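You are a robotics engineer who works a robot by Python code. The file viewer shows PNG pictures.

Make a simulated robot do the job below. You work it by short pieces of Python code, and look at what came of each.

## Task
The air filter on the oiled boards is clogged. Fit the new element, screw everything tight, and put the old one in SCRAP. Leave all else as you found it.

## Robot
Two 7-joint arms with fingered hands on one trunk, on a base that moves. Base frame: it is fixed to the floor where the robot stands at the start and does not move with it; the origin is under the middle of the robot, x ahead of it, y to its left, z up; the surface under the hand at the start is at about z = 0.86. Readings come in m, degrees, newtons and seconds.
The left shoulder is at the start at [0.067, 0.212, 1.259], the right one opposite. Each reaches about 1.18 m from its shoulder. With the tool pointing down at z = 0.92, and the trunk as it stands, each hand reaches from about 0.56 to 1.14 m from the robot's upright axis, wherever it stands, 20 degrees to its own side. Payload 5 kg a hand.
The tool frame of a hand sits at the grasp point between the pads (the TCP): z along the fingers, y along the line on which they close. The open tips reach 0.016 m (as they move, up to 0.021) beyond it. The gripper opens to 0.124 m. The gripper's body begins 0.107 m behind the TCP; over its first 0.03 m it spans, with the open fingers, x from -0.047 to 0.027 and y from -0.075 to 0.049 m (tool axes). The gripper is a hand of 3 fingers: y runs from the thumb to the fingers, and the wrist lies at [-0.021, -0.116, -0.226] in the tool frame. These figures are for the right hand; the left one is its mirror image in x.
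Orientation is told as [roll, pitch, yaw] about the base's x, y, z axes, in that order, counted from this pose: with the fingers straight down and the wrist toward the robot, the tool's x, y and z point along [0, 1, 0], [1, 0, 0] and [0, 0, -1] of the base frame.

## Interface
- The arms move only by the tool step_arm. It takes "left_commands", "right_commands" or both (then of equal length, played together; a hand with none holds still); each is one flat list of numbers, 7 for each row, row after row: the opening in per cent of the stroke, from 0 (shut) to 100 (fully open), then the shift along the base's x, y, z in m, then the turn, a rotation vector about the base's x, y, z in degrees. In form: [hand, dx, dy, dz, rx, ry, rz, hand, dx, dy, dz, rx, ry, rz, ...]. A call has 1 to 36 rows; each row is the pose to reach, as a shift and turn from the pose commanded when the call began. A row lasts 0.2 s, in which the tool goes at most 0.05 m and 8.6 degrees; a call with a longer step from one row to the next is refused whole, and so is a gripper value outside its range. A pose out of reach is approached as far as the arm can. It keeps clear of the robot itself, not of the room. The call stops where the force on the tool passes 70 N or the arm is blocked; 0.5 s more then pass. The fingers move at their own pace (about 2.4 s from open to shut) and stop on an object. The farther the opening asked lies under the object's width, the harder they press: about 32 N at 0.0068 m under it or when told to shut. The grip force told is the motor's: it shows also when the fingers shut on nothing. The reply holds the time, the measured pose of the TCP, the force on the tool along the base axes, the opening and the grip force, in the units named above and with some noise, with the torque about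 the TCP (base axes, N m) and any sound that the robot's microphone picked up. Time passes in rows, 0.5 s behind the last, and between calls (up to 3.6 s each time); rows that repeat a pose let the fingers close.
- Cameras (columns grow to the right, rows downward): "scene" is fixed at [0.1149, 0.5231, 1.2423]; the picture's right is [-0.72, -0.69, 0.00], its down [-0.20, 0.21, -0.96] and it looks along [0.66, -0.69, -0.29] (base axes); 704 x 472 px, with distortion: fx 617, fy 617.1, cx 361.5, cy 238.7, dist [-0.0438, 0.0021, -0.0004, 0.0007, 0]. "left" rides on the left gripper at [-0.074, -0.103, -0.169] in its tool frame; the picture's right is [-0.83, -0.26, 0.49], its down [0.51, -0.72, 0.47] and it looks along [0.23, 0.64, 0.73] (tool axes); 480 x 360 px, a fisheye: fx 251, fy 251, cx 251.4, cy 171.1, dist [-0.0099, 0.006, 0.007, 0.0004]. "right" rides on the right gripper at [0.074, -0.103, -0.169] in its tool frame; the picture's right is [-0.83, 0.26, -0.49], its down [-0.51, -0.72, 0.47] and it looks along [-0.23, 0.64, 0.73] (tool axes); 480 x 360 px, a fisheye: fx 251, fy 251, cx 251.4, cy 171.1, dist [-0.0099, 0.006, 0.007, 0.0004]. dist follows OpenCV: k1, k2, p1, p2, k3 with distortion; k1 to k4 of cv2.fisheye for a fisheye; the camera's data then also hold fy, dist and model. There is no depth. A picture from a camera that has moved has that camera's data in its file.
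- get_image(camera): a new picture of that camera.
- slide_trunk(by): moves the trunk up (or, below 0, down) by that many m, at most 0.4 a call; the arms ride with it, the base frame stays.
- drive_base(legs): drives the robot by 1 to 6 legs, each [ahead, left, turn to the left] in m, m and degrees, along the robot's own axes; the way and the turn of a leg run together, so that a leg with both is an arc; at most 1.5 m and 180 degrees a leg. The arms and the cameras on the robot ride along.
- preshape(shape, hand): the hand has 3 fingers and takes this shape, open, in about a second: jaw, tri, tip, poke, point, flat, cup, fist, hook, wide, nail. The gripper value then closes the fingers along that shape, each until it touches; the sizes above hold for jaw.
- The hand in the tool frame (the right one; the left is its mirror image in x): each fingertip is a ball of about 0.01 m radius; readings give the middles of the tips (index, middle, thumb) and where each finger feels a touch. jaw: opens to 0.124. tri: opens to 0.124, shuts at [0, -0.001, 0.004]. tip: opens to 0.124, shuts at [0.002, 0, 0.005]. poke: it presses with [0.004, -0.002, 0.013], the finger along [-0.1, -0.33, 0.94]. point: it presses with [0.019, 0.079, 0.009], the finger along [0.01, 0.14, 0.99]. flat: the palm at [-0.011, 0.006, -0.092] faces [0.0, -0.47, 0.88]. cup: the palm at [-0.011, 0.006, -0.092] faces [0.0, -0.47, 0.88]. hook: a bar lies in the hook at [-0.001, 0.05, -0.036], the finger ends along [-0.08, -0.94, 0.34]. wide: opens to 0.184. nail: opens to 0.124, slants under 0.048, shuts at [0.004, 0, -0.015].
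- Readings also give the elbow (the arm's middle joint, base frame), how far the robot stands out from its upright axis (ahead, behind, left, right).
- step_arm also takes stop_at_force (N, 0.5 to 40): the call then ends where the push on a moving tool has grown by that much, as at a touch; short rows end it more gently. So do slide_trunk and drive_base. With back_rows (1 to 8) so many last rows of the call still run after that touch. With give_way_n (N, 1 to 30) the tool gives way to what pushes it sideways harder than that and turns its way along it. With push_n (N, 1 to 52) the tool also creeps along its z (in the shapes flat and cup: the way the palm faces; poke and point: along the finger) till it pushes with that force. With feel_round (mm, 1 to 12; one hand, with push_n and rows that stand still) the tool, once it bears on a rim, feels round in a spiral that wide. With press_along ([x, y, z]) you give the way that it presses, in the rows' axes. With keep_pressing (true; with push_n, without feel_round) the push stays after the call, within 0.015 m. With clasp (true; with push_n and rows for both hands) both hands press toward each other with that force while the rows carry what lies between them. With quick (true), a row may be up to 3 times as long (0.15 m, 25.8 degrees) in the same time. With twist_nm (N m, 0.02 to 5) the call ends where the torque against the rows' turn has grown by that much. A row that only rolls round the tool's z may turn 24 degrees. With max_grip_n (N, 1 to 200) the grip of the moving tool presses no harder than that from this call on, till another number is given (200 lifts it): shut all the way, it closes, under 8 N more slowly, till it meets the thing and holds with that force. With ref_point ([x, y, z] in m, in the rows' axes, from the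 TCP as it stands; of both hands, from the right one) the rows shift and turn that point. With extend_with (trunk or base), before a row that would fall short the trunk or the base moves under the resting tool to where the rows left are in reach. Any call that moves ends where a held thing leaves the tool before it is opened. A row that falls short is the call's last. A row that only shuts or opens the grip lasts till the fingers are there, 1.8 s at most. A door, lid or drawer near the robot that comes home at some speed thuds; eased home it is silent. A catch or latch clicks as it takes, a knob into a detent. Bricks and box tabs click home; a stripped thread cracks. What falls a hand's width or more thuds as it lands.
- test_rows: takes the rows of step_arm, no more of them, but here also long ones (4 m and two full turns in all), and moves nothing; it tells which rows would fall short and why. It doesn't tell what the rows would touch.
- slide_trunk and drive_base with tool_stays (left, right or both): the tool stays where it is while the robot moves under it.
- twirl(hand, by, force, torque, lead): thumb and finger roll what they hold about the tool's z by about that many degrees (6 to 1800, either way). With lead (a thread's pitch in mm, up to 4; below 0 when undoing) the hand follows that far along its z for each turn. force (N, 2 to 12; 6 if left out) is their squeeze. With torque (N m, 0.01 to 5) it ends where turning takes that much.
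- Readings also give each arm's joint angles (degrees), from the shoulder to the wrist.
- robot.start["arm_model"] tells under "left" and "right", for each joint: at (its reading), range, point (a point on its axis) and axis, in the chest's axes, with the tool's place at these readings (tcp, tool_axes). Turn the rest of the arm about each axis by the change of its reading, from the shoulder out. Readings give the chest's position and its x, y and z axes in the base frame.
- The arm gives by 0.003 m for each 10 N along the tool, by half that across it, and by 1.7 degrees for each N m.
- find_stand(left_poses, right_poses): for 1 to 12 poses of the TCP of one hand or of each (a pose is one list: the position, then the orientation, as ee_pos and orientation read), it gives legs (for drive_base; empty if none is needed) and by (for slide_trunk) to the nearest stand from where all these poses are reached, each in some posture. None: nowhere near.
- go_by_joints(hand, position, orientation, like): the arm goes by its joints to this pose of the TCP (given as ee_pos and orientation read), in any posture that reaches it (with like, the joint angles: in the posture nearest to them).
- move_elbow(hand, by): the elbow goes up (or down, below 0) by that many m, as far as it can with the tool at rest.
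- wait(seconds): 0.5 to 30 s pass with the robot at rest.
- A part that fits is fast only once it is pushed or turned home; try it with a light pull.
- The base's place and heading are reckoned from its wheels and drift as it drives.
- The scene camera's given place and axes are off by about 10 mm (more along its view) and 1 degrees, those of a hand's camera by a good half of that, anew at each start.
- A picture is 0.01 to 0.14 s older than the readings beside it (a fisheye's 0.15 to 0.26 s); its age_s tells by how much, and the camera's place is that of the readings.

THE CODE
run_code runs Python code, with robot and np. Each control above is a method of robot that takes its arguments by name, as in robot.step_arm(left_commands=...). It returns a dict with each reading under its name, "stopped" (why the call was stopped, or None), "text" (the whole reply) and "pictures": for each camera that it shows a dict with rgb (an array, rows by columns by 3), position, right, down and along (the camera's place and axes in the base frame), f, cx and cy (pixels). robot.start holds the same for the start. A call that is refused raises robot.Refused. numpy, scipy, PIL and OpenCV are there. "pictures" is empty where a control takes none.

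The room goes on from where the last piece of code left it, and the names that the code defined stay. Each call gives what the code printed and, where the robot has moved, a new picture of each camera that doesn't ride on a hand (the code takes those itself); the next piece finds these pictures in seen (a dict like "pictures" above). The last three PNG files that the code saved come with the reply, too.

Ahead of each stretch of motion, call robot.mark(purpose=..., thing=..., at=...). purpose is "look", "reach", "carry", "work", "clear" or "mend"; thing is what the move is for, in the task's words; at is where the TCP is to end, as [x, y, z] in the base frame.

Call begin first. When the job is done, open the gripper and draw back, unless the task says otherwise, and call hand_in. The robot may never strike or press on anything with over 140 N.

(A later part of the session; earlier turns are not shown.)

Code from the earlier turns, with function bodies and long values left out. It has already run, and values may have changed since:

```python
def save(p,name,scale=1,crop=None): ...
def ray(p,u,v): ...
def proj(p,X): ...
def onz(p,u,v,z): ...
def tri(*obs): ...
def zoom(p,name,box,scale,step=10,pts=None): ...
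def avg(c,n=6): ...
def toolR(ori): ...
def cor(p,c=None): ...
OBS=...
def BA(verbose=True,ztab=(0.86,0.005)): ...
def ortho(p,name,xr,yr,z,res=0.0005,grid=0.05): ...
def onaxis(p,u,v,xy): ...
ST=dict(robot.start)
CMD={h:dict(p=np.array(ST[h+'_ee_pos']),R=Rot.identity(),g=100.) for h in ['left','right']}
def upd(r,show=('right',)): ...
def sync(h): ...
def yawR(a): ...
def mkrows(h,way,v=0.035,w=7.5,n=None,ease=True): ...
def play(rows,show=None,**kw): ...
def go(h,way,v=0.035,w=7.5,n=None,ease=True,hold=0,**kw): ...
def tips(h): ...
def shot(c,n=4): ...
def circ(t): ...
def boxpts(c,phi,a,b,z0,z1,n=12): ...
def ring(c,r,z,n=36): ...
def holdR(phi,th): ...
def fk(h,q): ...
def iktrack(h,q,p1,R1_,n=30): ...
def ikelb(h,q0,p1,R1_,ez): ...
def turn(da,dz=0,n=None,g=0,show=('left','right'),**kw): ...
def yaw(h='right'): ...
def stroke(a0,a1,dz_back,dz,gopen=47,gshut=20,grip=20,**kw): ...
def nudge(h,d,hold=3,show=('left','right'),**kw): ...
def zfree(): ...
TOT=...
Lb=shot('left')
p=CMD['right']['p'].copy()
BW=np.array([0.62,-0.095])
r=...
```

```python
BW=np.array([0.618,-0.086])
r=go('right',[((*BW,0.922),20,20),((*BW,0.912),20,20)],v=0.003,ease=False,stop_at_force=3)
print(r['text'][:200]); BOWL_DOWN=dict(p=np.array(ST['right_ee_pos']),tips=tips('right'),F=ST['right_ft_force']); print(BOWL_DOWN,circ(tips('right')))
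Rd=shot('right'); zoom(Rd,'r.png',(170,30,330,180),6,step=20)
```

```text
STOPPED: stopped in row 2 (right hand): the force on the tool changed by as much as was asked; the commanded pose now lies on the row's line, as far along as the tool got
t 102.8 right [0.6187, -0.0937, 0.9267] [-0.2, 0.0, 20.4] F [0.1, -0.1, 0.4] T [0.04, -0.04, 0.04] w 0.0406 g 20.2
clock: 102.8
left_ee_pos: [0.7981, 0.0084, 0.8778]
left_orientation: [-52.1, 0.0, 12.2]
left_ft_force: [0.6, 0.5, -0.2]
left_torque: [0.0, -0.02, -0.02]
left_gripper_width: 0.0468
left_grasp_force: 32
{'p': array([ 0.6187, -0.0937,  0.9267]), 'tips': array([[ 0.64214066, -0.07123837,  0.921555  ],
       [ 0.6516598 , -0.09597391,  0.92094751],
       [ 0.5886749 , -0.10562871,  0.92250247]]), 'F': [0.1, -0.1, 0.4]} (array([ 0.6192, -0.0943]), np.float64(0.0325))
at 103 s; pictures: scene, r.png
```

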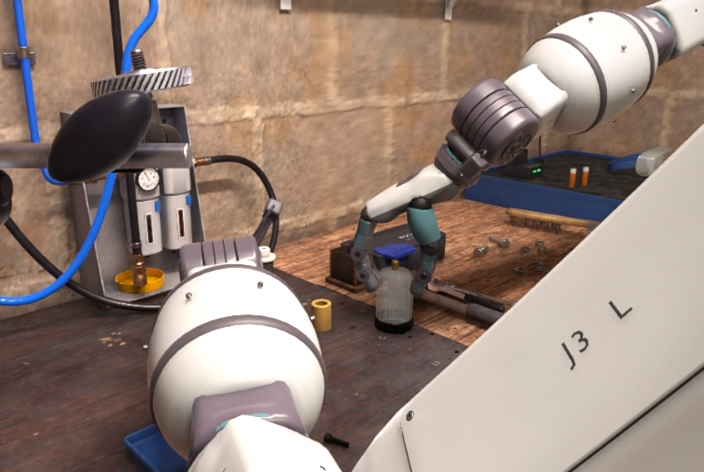

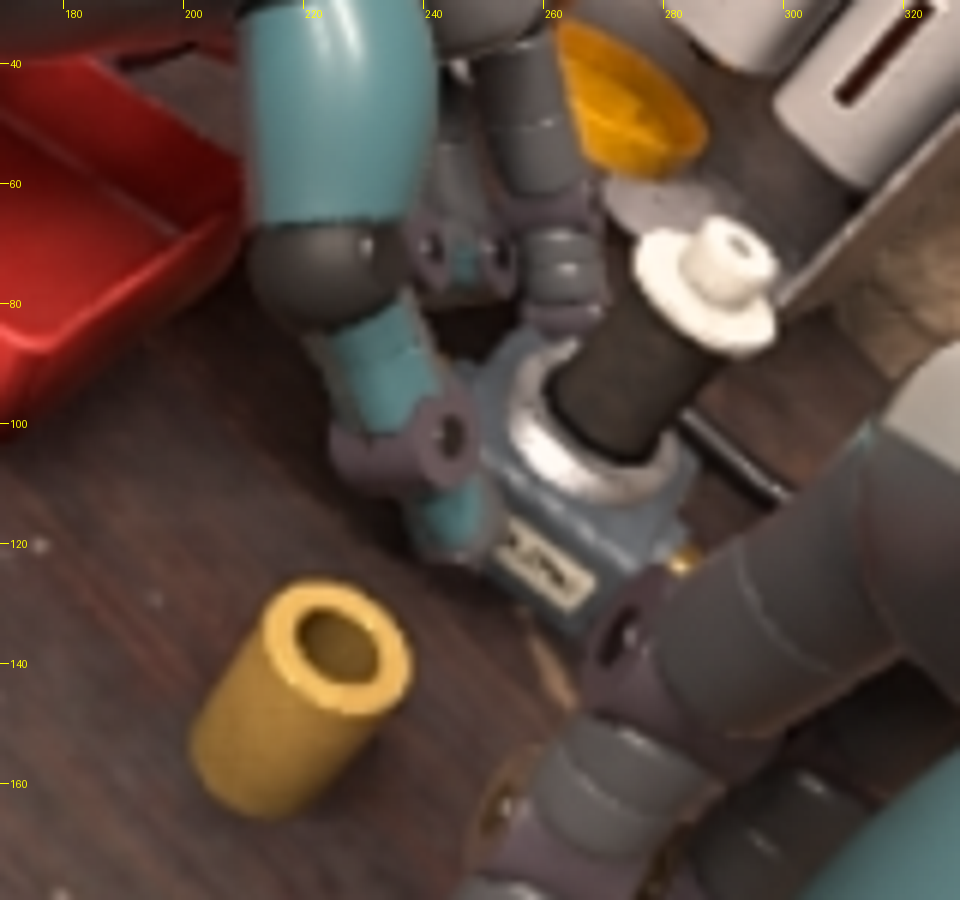

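```python
Sd=shot('scene'); c=np.array([0.619,-0.094])
zoom(Sd,'s.png',(355,240,445,345),9,pts=proj(cor(Sd),np.vstack([ring(c,0.0275,0.861),tips('right')])))
zoom(Rd,'r.png',(180,170,300,290),8,pts=proj(cor(Rd),np.vstack([ring(c,0.0275,0.861)])))
print(onaxis(Sd,394.5,260.5,c))
```

```text
[ 0.6214 -0.092   0.9578]
at 103 s; pictures: s.png, r.png
```

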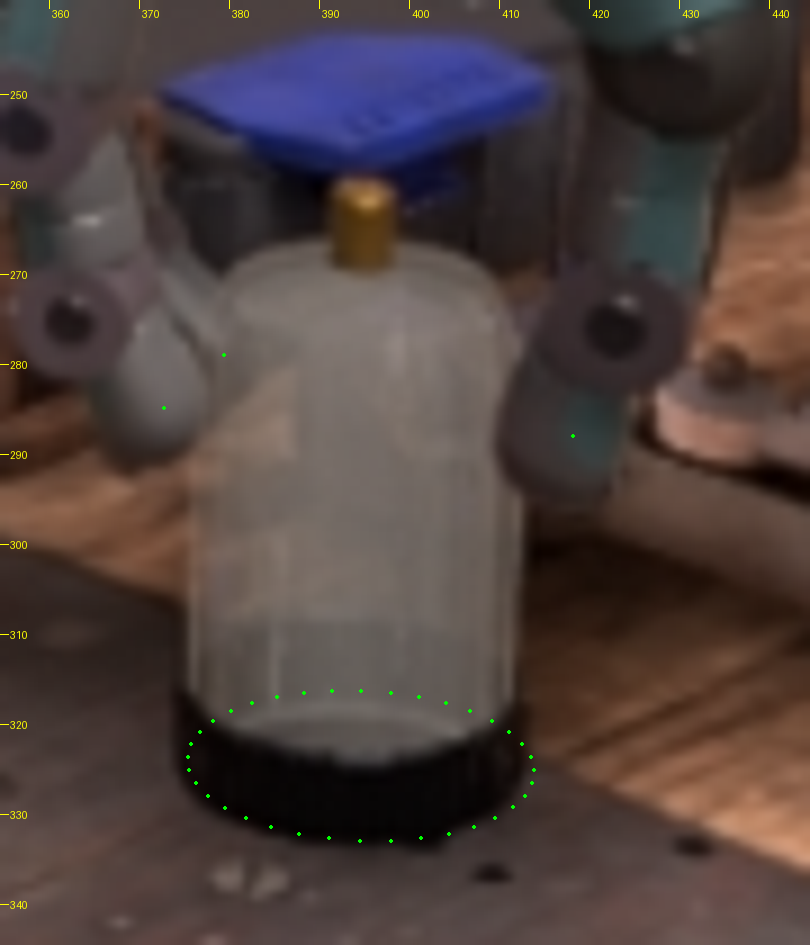

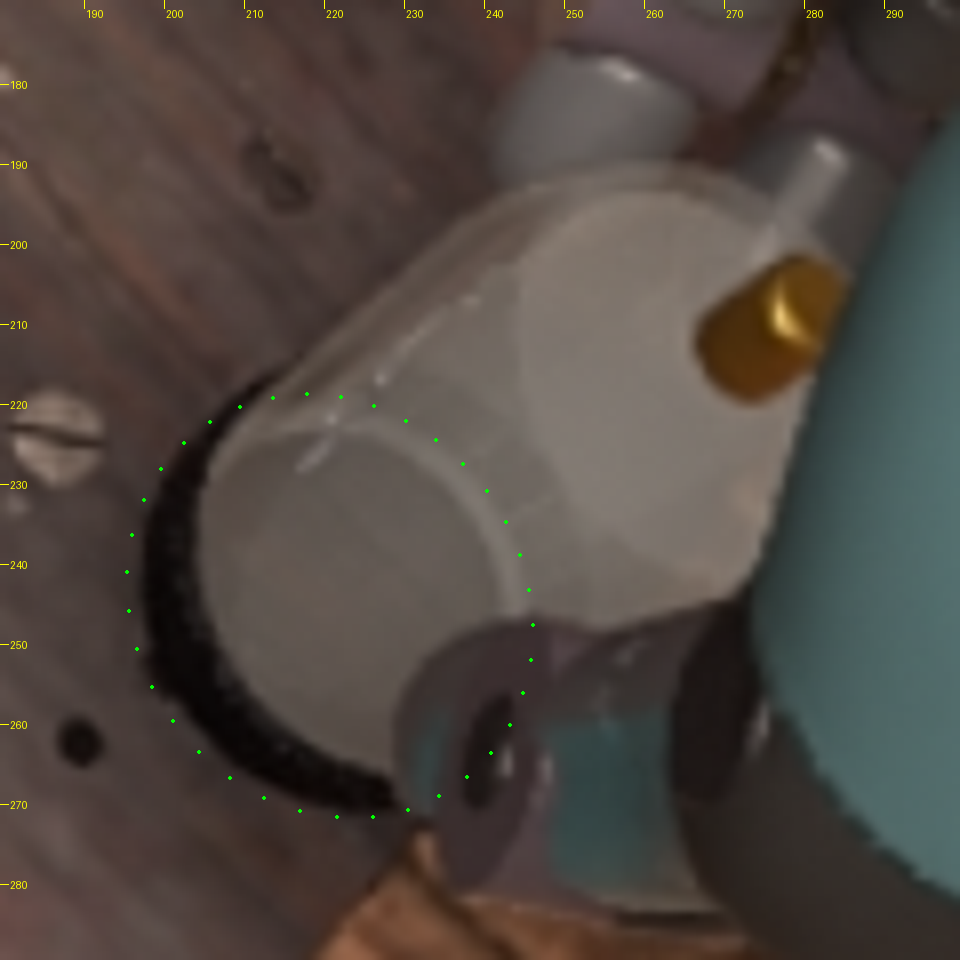

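```python
BW=np.array([0.619,-0.094]); p=CMD['right']['p'].copy()
robot.mark(purpose='clear',thing='air filter bowl',at=[*BW,0.99])
r=go('right',[(p,CMD['right']['R'],50)],n=1)
robot.mark(purpose='reach',thing='white nut on the element',at=[0.799,-0.0036,0.954])
r=go('right',[((*BW,0.965),20,50),((BW[0]+0.012,BW[1]+0.005,0.995),20,50),((0.72,-0.04,1.012),20,50),((0.799,-0.0036,1.0),20,50)])
r=upd(robot.preshape(shape='tip',hand='right')); CMD['right']['g']=100
print(r['right_fingertips'])
Le=shot('left',6);Re=shot('right',6);Se=shot('scene')
zoom(Le,'l.png',(220,100,400,360),5,step=20); zoom(Re,'r.png',(60,140,320,360),5,step=20)
```

```text
t 104.2 right [0.6187, -0.0938, 0.9268] [-0.3, 0.1, 20.4] F [0.1, 0.2, 0.8] T [0.01, -0.03, 0.01] w 0.0614 g 0.1
t 106.6 right [0.7985, -0.0037, 0.9996] [0.2, 0.1, 19.9] F [-0.1, 0.3, 0.0] T [0.01, -0.03, 0.01] w 0.0615 g 0.1
t 107.5 right [0.7987, -0.0033, 0.9994] [0.2, 0.0, 19.9] F [0.6, 0.7, 0.3] T [0.03, -0.01, 0.0] w 0.1177 g 0.1
[[0.002, 0.07, 0.0039], [-0.0137, -0.006, -0.0526], [-0.0002, -0.0727, 0.0023]]
at 108 s; pictures: scene, l.png, r.png
```

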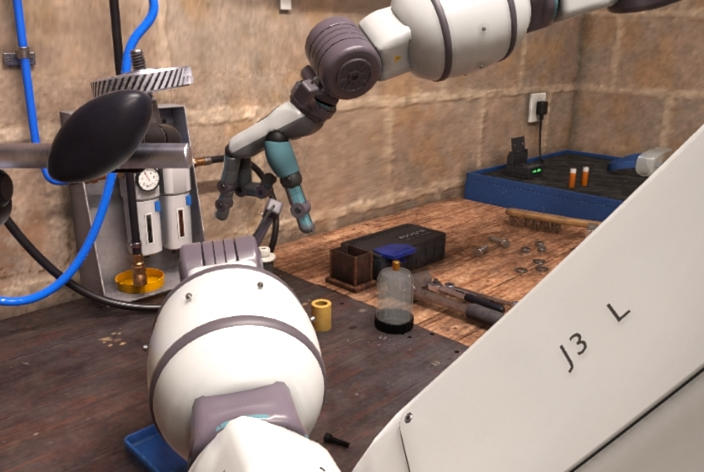

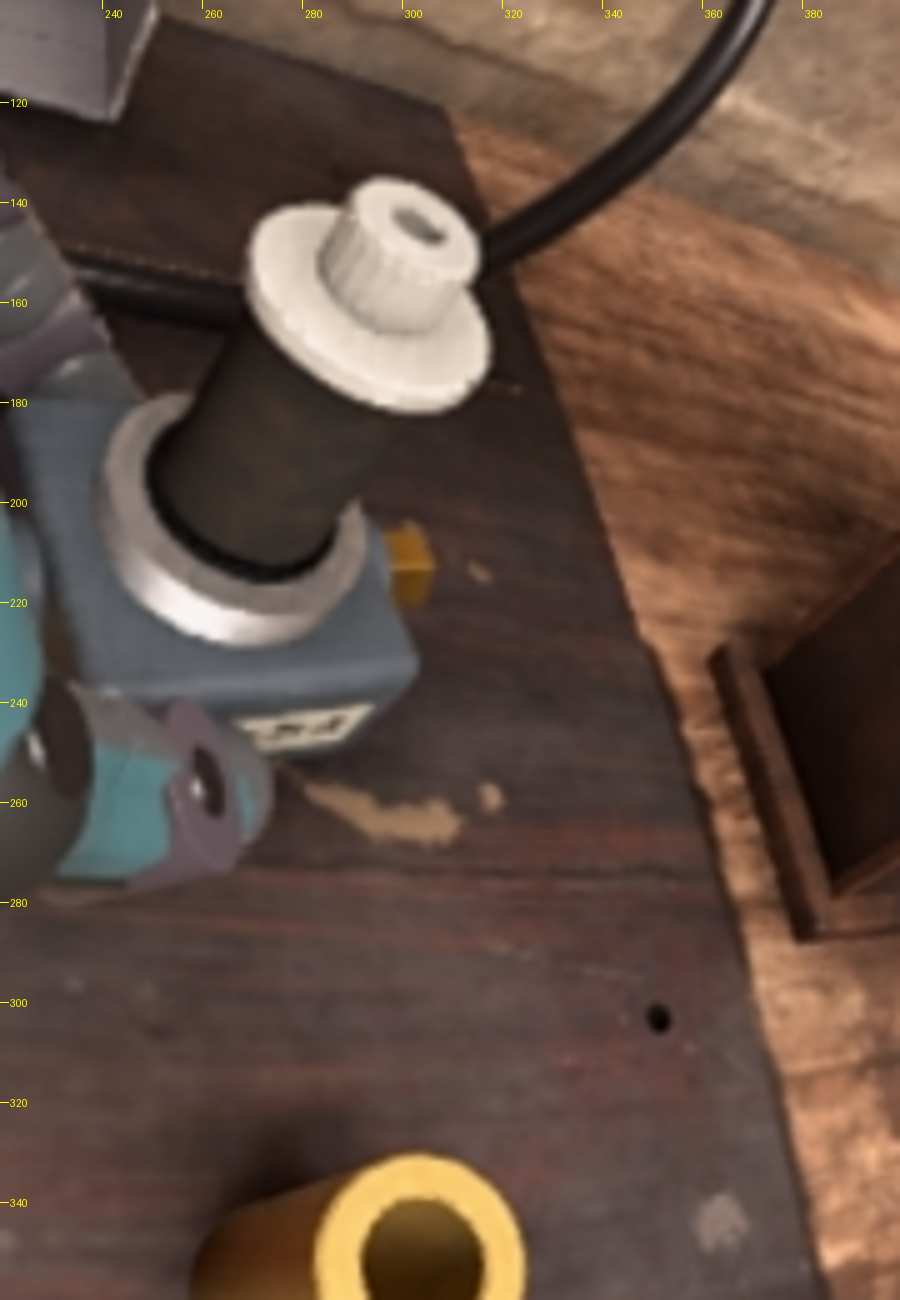

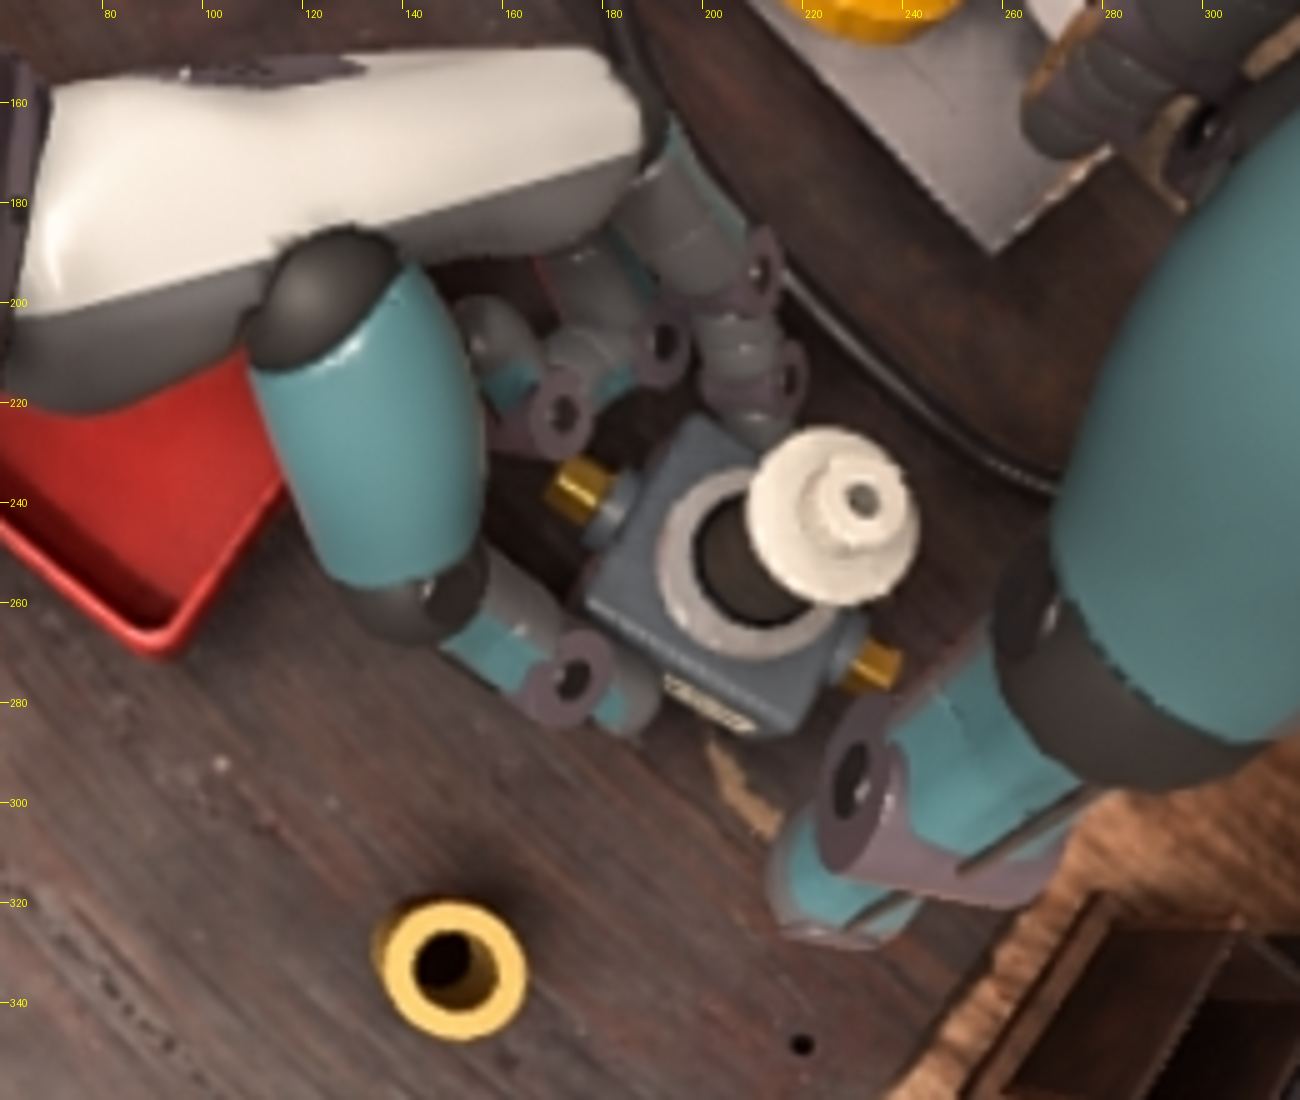

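```python
OBS['nut2']=[(Le,302.6,144.3),(Re,231.7,239.3),(Rd,292.4,70.2)]
OBS['new']+=[(Le,303.5,351.7),(Re,150.7,333.3),(Rd,225.5,137.2)]
OBS['T_hole']+=[(Le,350.7,303),(Re,219.7,348.3)]
OBS['T_spot']+=[(Le,317.3,258.7)]
OBS['T_spot2']+=[(Le,363.3,343.3)]
OBS['T_corner']+=[(Le,308,120.5)]
OBS['pl1']+=[(Le,242.3,124),(Re,258,190.3)]
OBS['tr1']+=[(Re,90.7,267.7),(Rd,174.3,88)]
PT,ZT=BA()
N=PT['nut2']; c=N[:2]
def nutpts(c,zt,n=24): return np.vstack([ring(c,0.009,zt,n),ring(c,0.009,zt-0.011,n),ring(c,0.0175,zt-0.011,n),ring(c,0.0175,zt-0.014,n)])
pts=np.vstack([nutpts(c,N[2]),ring(c,0.022,0.901),ring(c,0.022,0.891),ring(c,0.014,0.901)])
zoom(Le,'l.png',(230,125,330,240),9,pts=proj(cor(Le),pts)); zoom(Re,'r.png',(175,210,255,290),10,pts=proj(cor(Re),pts))
```

```text
scene [ 3.8  1.2 -5.7] [-0.61  0.69 -0.67]
left [1.6 5.9 9.8] [-0.88 -0.35 -0.12]
right [ 2.6  0.3 15.5] [ 0.04 -0.25  0.02]
ztab 0.8608
nut [ 0.8013 -0.0047  0.9544] [0.6 0.7 1. ] [[-0.4, -0.0], [0.2, -0.1], [0.3, 0.4], [0.1, -0.1]]
drain [ 0.8008 -0.0051  0.9875] [0.6 0.7 1. ] [[-0.1, 0.3], [-0.2, -0.1], [0.2, -0.1]]
new [ 0.689  -0.0156  0.8979] [0.5 0.5 0.8] [[0.1, -0.3], [0.4, 0.1], [0.2, -0.8], [-0.0, 0.2], [-0.3, -0.3], [-0.2, -0.1]]
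tr1 [0.6913 0.0699 0.8914] [0.6 0.6 1. ] [[0.7, 0.7], [-0.2, -0.4], [-0.4, -0.1], [-0.0, 0.4], [0.4, -0.6]]
tr2 [0.7822 0.093  0.8919] [0.7 0.7 1.2] [[-0.7, -0.0], [-0.2, 0.6], [-0.6, -0.3], [0.8, 0.1]]
tr3 [0.7622 0.1735 0.8911] [0.7 0.8 1.8] [[-0.1, 0.2], [0.1, -0.1], [-0.2, -0.0]]
tr4 [0.6712 0.1508 0.8908] [0.9 0.9 1.4] [[-0.0, 0.0], [0.0, -0.0]]
pl1 [0.9354 0.0024 0.872 ] [1.  0.6 1.2] [[0.1, 0.1], [0.0, -0.8], [0.4, -0.1], [-0.2, -0.2], [-0.3, -0.0], [-0.6, 0.3]]
T_hole [ 0.7281 -0.0953  0.8606] [0.6 0.8 0.9] [[0.0, -0.1], [0.3, 0.3], [0.5, -0.2], [-0.8, -0.5]]
T_spot [ 0.7729 -0.0674  0.8607] [0.8 0.8 0.9] [[-0.2, -0.1], [0.1, 0.2], [0.0, 0.1]]
T_spot2 [ 0.6884 -0.099   0.8608] [0.7 0.8 0.9] [[-0.1, -0.1], [0.1, 0.1], [-0.1, 0.1]]
T_corner [ 1.0191 -0.1207  0.861 ] [1.2 1.  1. ] [[0.2, 0.3], [-0.1, 0.3], [-0.3, 0.2], [-0.9, -0.5], [0.6, 0.4]]
T_d1 [0.8381 0.2061 0.8607] [0.8 0.8 1. ] [[0.6, -0.5], [0.1, -0.1], [-0.1, 0.4]]
T_d2 [0.8449 0.2202 0.8607] [0.8 0.8 1. ] [[0.7, -0.4], [0.2, -0.0], [-0.1, 0.4]]
T_d3 [ 0.9609 -0.0683  0.8608] [1.  0.9 1. ] [[0.1, -0.1], [-0.0, 0.4], [0.1, -0.2]]
blue2 [0.9611 0.0185 1.0017] [1.2 0.8 1.1] [[-0.3, 0.2], [-0.0, 0.1], [0.2, 0.1], [-0.0, -0.4]]
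blue1 [0.9619 0.0725 1.0019] [1.5 0.7 1.6] [[-0.2, 0.1], [-0.1, 0.1], [0.1, -0.1]]
gauge [0.9548 0.0866 1.0474] [1.5 0.9 1.4] [[-0.0, 0.1], [-0.0, -0.0]]
ferr [ 0.9806 -0.0337  1.0571] [1.2 1.  1. ] [[-0.2, 1.3], [-0.2, -0.4], [-0.0, -0.3]]
nut2 [ 0.7999 -0.0036  0.955 ] [0.9 0.6 1. ] [[-0.2, -0.1], [-0.2, 0.2], [0.4, 0.0]]
{'k0': [-0.7, 1.0], 'k1': [0.6, -0.2], 'k2': [0.2, -0.4], 'k3': [-0.0, 1.3], 'k4': [1.7, 2.6], 'k5': [-0.1, -0.7], 'k6': [0.5, -1.1], 'k7': [0.6, 0.6], 'k8': [0.4, 0.4], 'k9': [-0.2, 1.3]}
at 108 s; pictures: l.png, r.png
```

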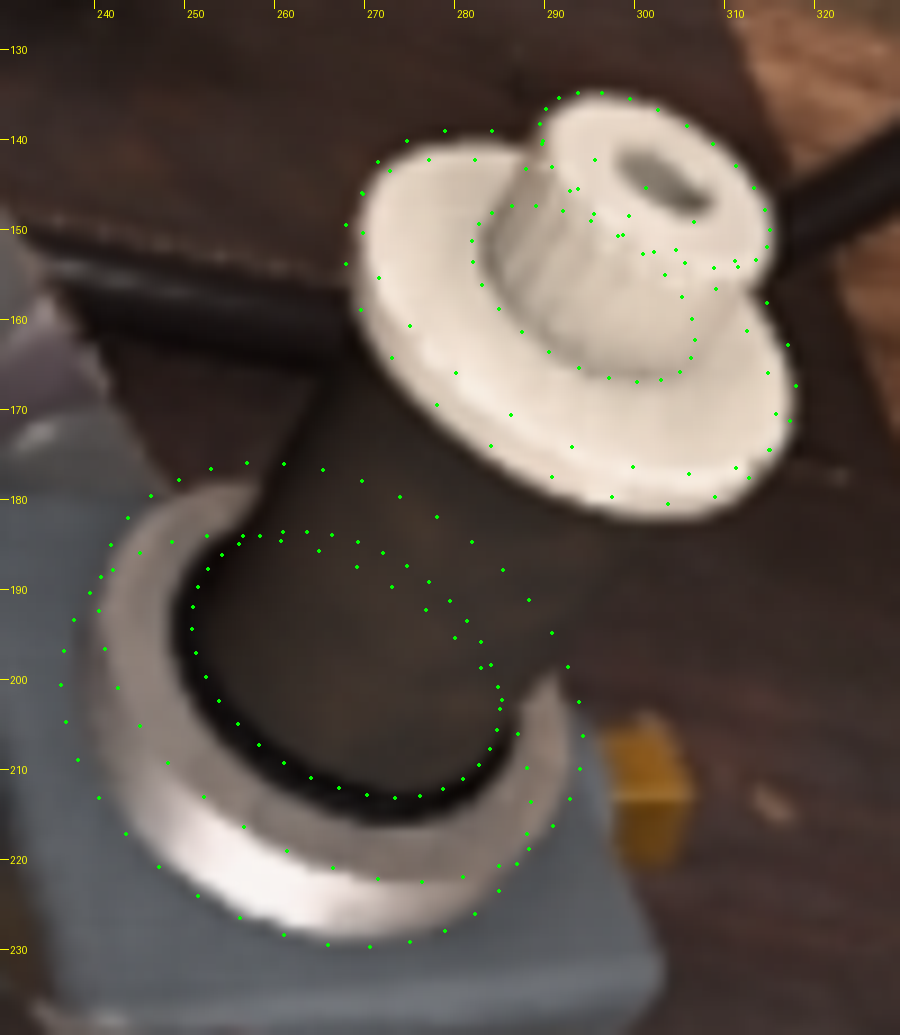

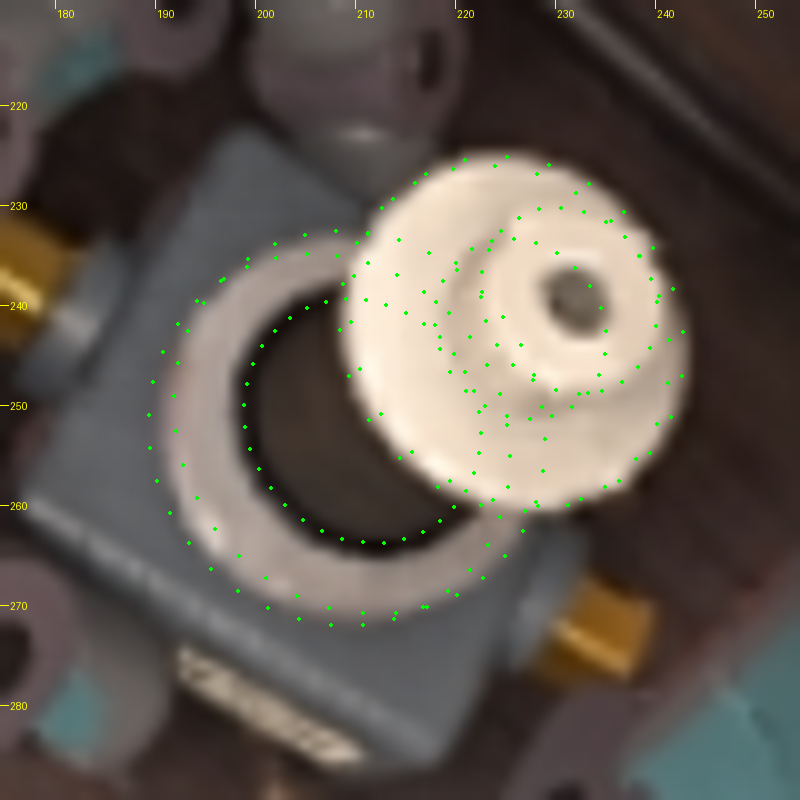

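```python
AX=np.array([0.7995,-0.0036])
def tcpfor(c,a,off=(0.001,0)):
    R_=toolR([0,0,a]); return np.array(c)-(R_@np.array([*off,0]))[:2]
robot.mark(purpose='reach',thing='white nut on the element',at=[*AX,0.958])
xy=tcpfor(AX,20)
r=go('right',[((*xy,0.985),20,45),((*xy,0.9585),20,24)],n=9,hold=2)
print(r['right_fingertips'],tips('right'),r.get('right_touch'))
Lf=shot('left');Rf=shot('right')
zoom(Lf,'l.png',(240,90,360,210),8,pts=proj(cor(Lf),tips('right'))); zoom(Rf,'r.png',(200,170,310,290),8,pts=proj(cor(Rf),np.vstack([tips('right'),[*AX,0.955]])))
```

```text
t 110.2 right [0.8, -0.0026, 0.9582] [0.2, 0.0, 19.9] F [-1.4, 0.2, -0.1] T [-0.03, 0.06, 0.01] w 0.0292 g 0.0
[[0.0021, 0.0209, 0.0038], [-0.0129, -0.0041, -0.0574], [-0.0004, -0.0221, 0.0016]] [[ 0.81893271  0.006501    0.95440735]
 [ 0.80060389 -0.0163136   1.01555462]
 [ 0.77935388 -0.01049325  0.95659861]] None
at 110 s; pictures: scene, l.png, r.png
```

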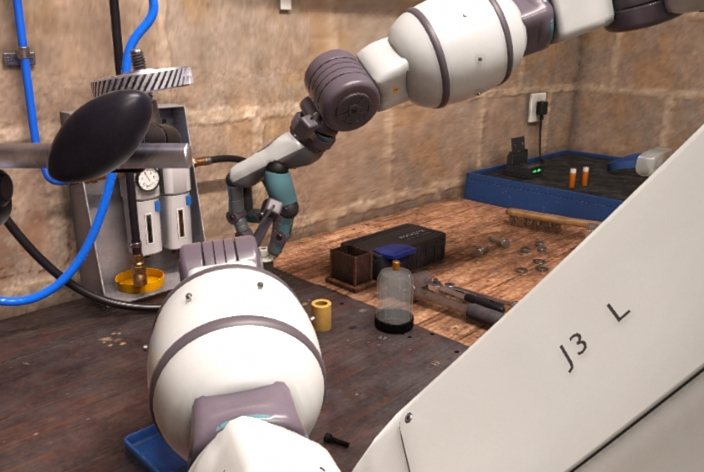

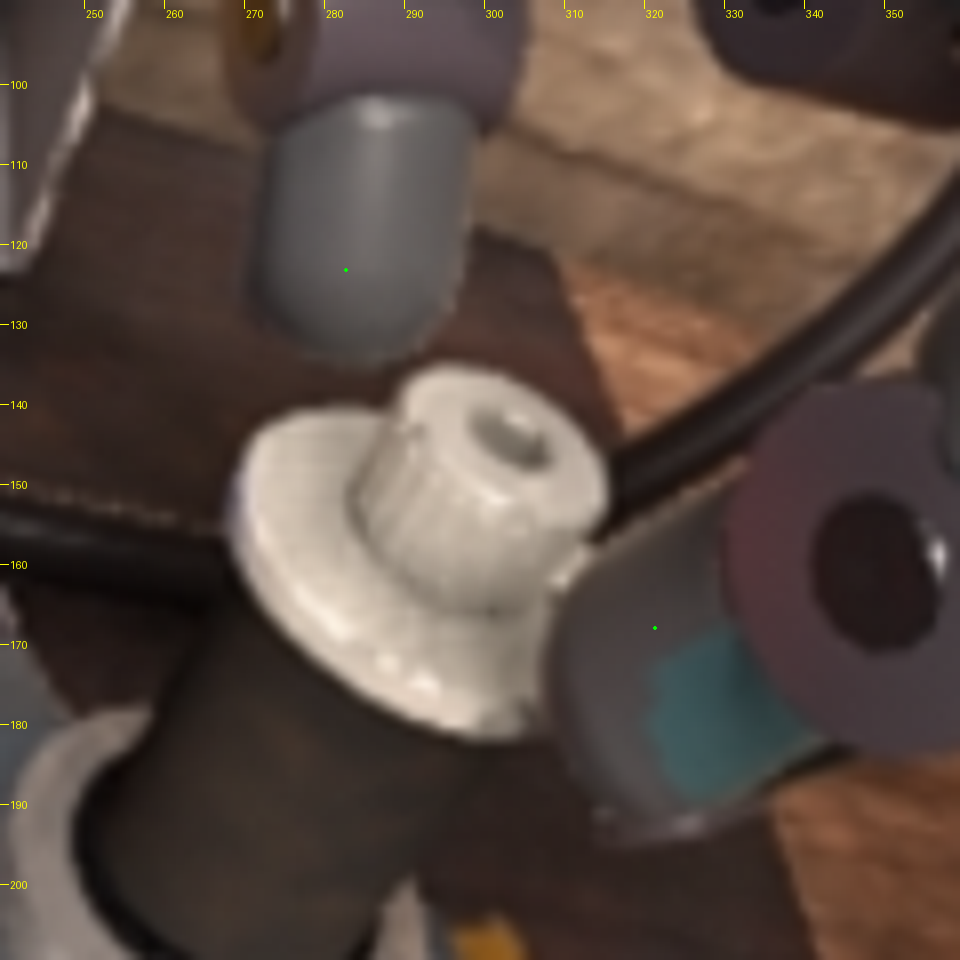

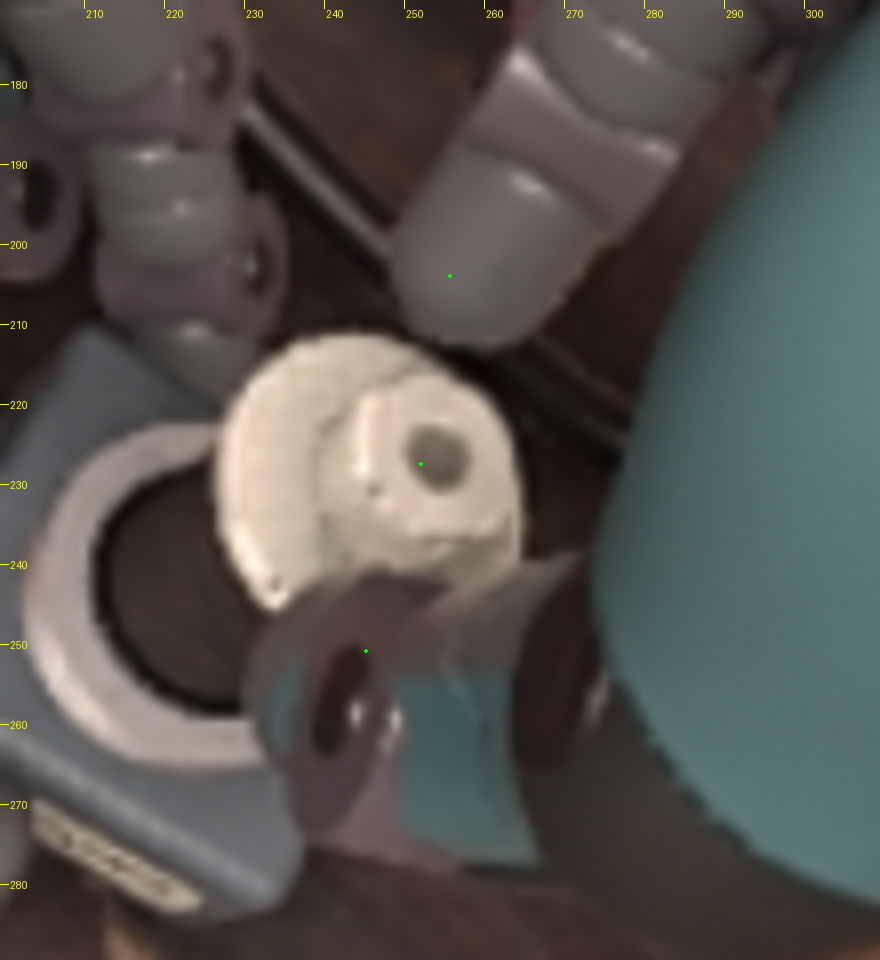

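```python
p=CMD['right']['p']+[0.0005,-0.0015,-0.0019]
x=mkrows('right',[(p,20,24)],n=1); x=np.vstack([x,x,x,x,x]); x[2:,0]=5
r=play({'right':x},show=('left','right'),max_grip_n=10)
print(r['right_fingertips'],tips('right'),r.get('right_touch'),r['right_mean force'])
Lf=shot('left');Rf=shot('right')
zoom(Lf,'l.png',(240,90,360,210),8,pts=proj(cor(Lf),tips('right'))); zoom(Rf,'r.png',(200,170,310,290),8,pts=proj(cor(Rf),np.vstack([tips('right'),[*AX,0.955]])))
```

```text
t 112.2 left [0.7983, 0.0085, 0.8778] [-52.1, 0.0, 12.2] F [0.3, -0.7, -0.7] T [0.03, -0.05, 0.01] w 0.0467 g 31.4
t 112.2 right [0.8009, -0.0054, 0.9575] [0.2, -0.1, 19.9] F [-0.4, -0.6, 0.6] T [0.04, -0.02, -0.03] w 0.0194 g 10.2
[[0.0032, 0.0157, 0.0033], [-0.0123, -0.0044, -0.0676], [-0.0004, -0.0183, 0.0027]] [[ 0.81457477  0.00296564  0.9542386 ]
 [ 0.80091883 -0.01872515  1.02504887]
 [ 0.78383013 -0.01199458  0.95476668]] [[0.0011, 0.0117, 0.0102], None, [-0.0002, -0.0098, 0.0029]] [0.03, -0.38, 0.28]
at 112 s; pictures: scene, l.png, r.png
```

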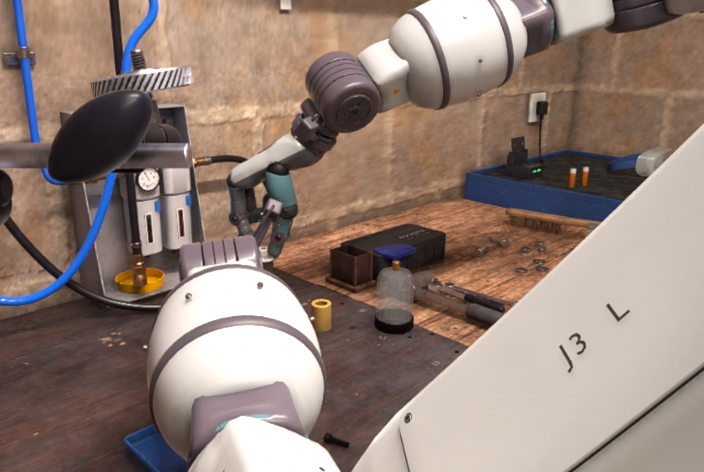

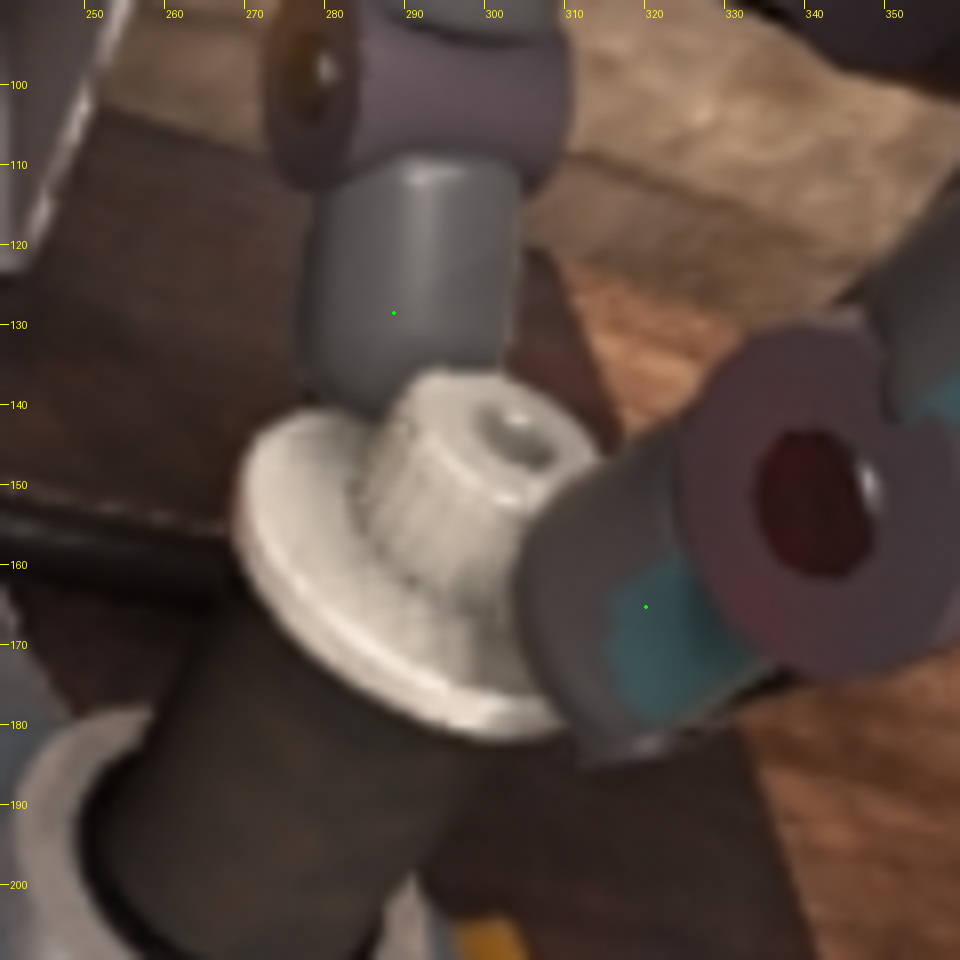

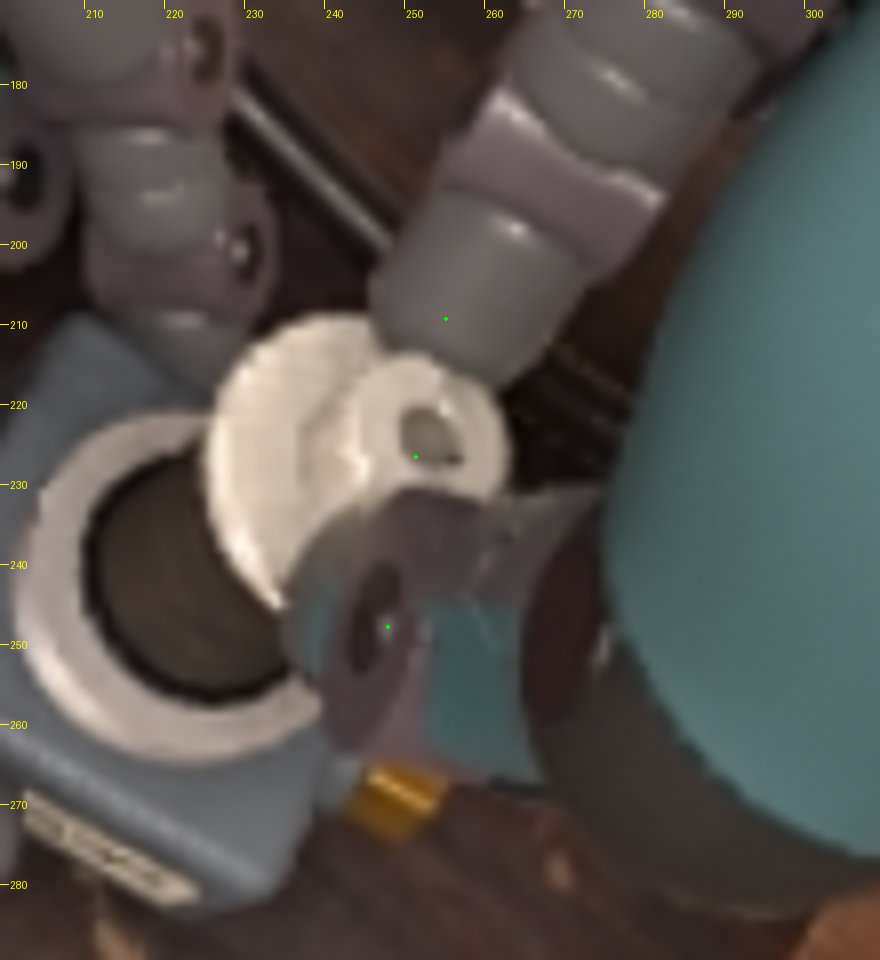

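```python
robot.mark(purpose='work',thing='white nut on the element (unscrew)',at=[*AX,0.96])
x=np.array([[0,0,0,0,0,0,0]]*2+[[0,0,0,0,0,0,4],[0,0,0,0,0,0,8]],float)
r=play({'right':x},show=('left','right'),max_grip_n=22)
print(r['right_fingertips'],r.get('right_touch'))
r=turn(14,n=3); print(r['right_fingertips'],r.get('right_touch'))
Lg=shot('left');Rg=shot('right')
zoom(Lg,'l.png',(240,90,360,210),8); zoom(Rg,'r.png',(200,170,310,290),8)
```

```text
t 113.4 left [0.798, 0.0086, 0.8779] [-52.1, 0.0, 12.2] F [0.4, 1.4, -1.1] T [-0.01, 0.01, 0.02] w 0.0468 g 31.8
t 113.4 right [0.801, -0.0051, 0.958] [0.2, -0.2, 28.0] F [0.5, -0.9, 1.0] T [0.04, -0.18, -0.03] w 0.0165 g 21.7
[[0.0028, 0.0159, 0.0046], [-0.0125, -0.0033, -0.0712], [0.0005, -0.0172, 0.0022]] [[0.0028, 0.0142, 0.0115], None, [0.0008, -0.009, 0.0031]]
t 114.5 left [0.7979, 0.0082, 0.878] [-52.3, 0.0, 12.3] F [-0.9, 0.7, 1.4] T [-0.02, 0.0, -0.01] w 0.0468 g 32.1
t 114.5 right [0.8018, -0.0053, 0.9564] [-0.1, -0.7, 41.8] F [-0.2, -1.6, 0.9] T [0.09, -0.16, -0.04] w 0.0166 g 22.2
[[0.0028, 0.0159, 0.0046], [-0.0125, -0.0033, -0.0712], [0.0005, -0.0172, 0.0022]] [[0.002, 0.0136, 0.0108], None, [0.0008, -0.0089, 0.0029]]
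at 114 s; pictures: scene, l.png, r.png
```

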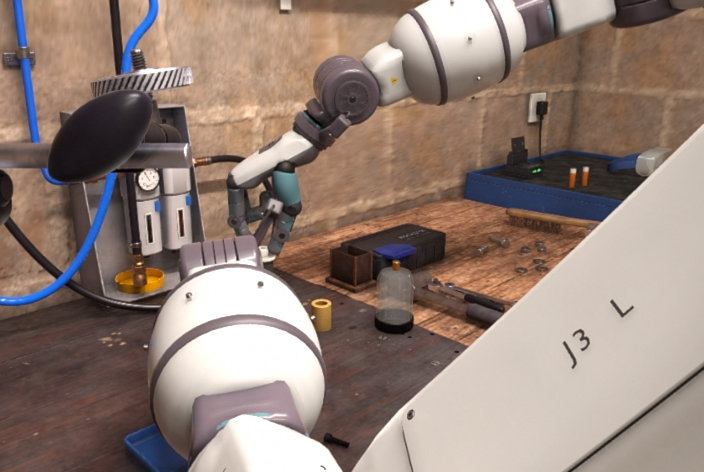

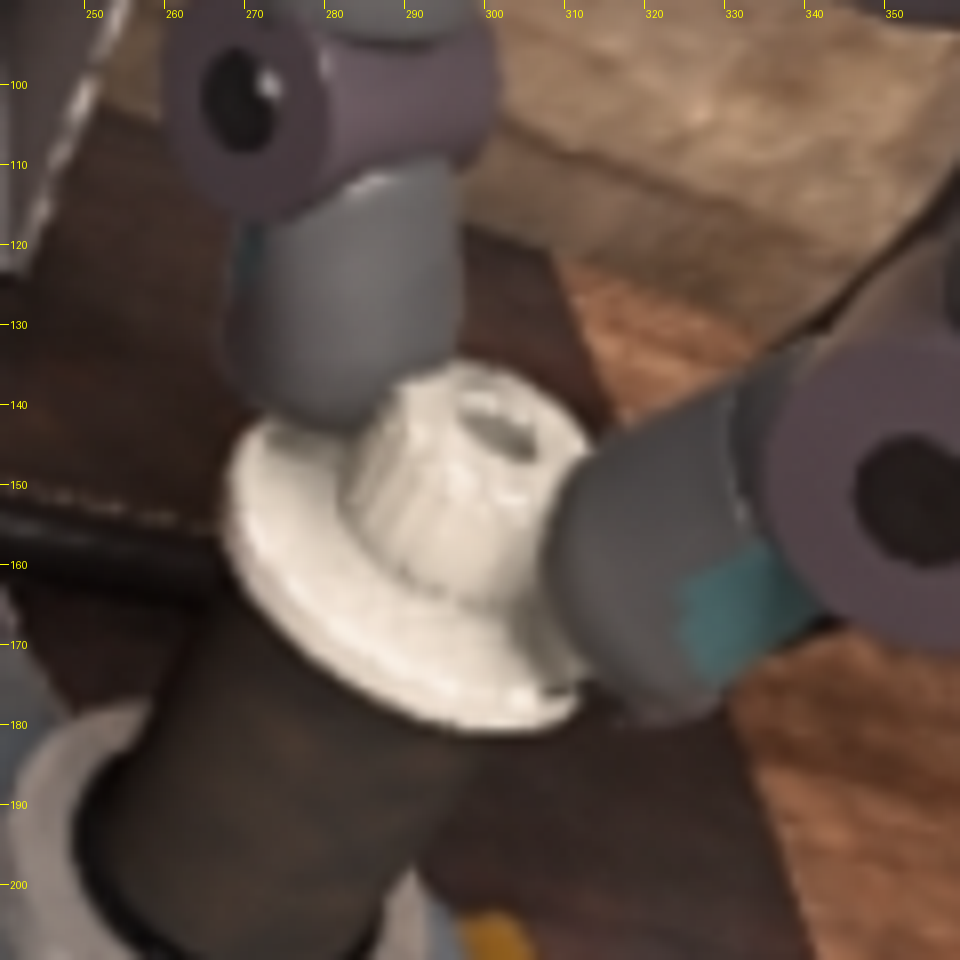

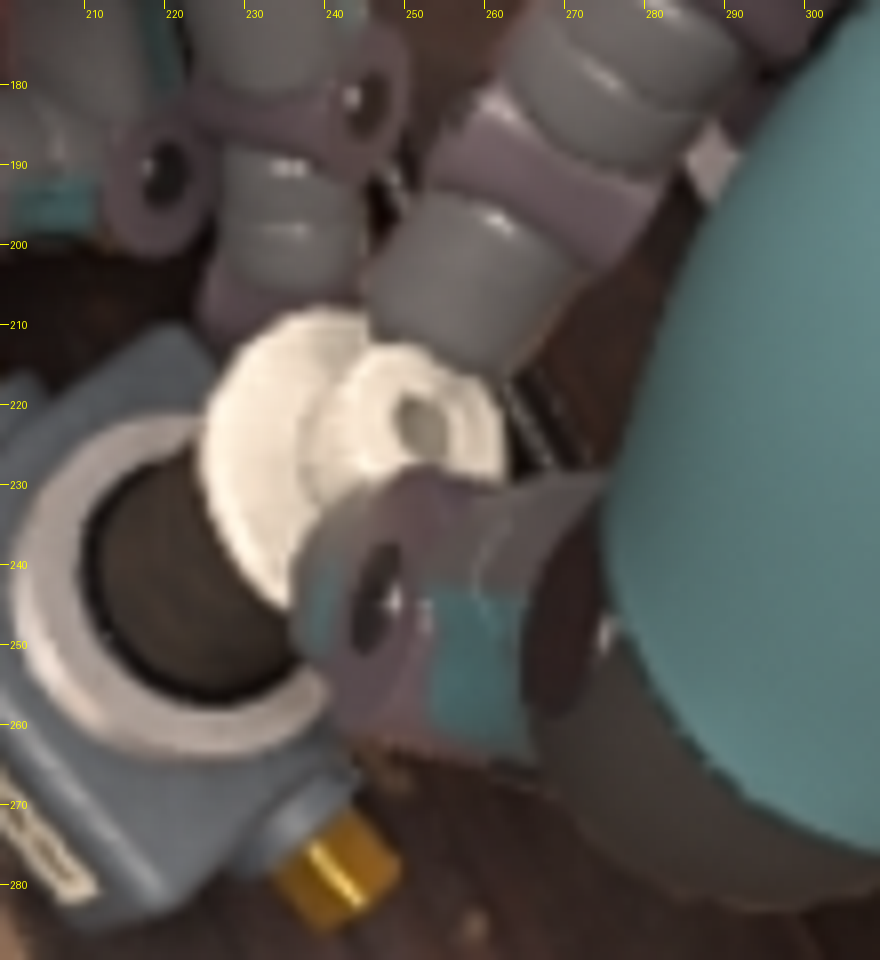

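```python
r=upd(robot.twirl(hand='right',by=-540,force=6,lead=-1.0),('left','right')); sync('right')
print(r['text'])
Lh=shot('left');Rh=shot('right')
zoom(Lh,'l.png',(240,90,360,210),8); zoom(Rh,'r.png',(200,170,310,290),8)
```

```text
STOPPED: the grip shut on nothing
t 185.0 left [0.7978, 0.0079, 0.878] [-52.2, -0.4, 12.1] F [0.1, -0.3, -0.3] T [0.0, -0.11, 0.01] w 0.0452 g 31.5
t 185.0 right [0.7988, -0.0055, 0.968] [0.5, 0.8, -99.2] F [0.3, 0.2, 0.6] T [-0.03, -0.02, 0.02] w 0.0052 g 6.3
clock: 185.0
left_ee_pos: [0.7978, 0.0079, 0.878]
left_orientation: [-52.2, -0.4, 12.1]
left_ft_force: [0.1, -0.3, -0.3]
left_mean force: [0.63, -0.15, 0.17]
left_torque: [0.0, -0.11, 0.01]
left_gripper_width: 0.0452
left_grasp_force: 31.5
left_shape: tip
left_fingertips: [[-0.0002, 0.0337, 0.0045], [0.0121, -0.0017, -0.0711], [0.0001, -0.0368, 0.0031]]
left_touch: [[-0.0006, 0.028, 0.0048], -, [0.0001, -0.0306, 0.0035]]
left_joint angles: [38.2, 23.2, -37.3, 84.1, 39.3, -34.2, 59.3]
left_elbow: [0.253, 0.3813, 0.9891]
right_ee_pos: [0.7988, -0.0055, 0.968]
right_orientation: [0.5, 0.8, -99.2]
right_ft_force: [0.3, 0.2, 0.6]
right_mean force: [-0.43, -1.13, 2.73]
right_torque: [-0.03, -0.02, 0.02]
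right_gripper_width: 0.0052
right_grasp_force: 6.3
right_shape: tip
right_fingertips: [[0.0039, 0.007, 0.0042], [-0.0133, -0.0041, -0.069], [0.0014, -0.0095, 0.0021]]
right_joint angles: [88.6, 2.4, -94.0, 50.8, -115.3, 110.4, -33.1]
right_elbow: [0.4821, -0.1973, 1.2778]
trunk travel left (down, up): [-0.553, 0.011]
robot x, y, heading: [0.0006, 0.0031, -0.0]
stands out: [0.907, 0.26, 0.475, 0.286]
chest position: [-0.0061, -0.0001, 1.373]
chest axes: [[0.9864, 0.0001, -0.1643], [0.0, 1.0, 0.0001], [0.1643, -0.0001, 0.9864]]
fingers rolled: -340.0
strokes: 5
stopped: the grip shut on nothing
at 185 s; pictures: scene, l.png, r.png
```

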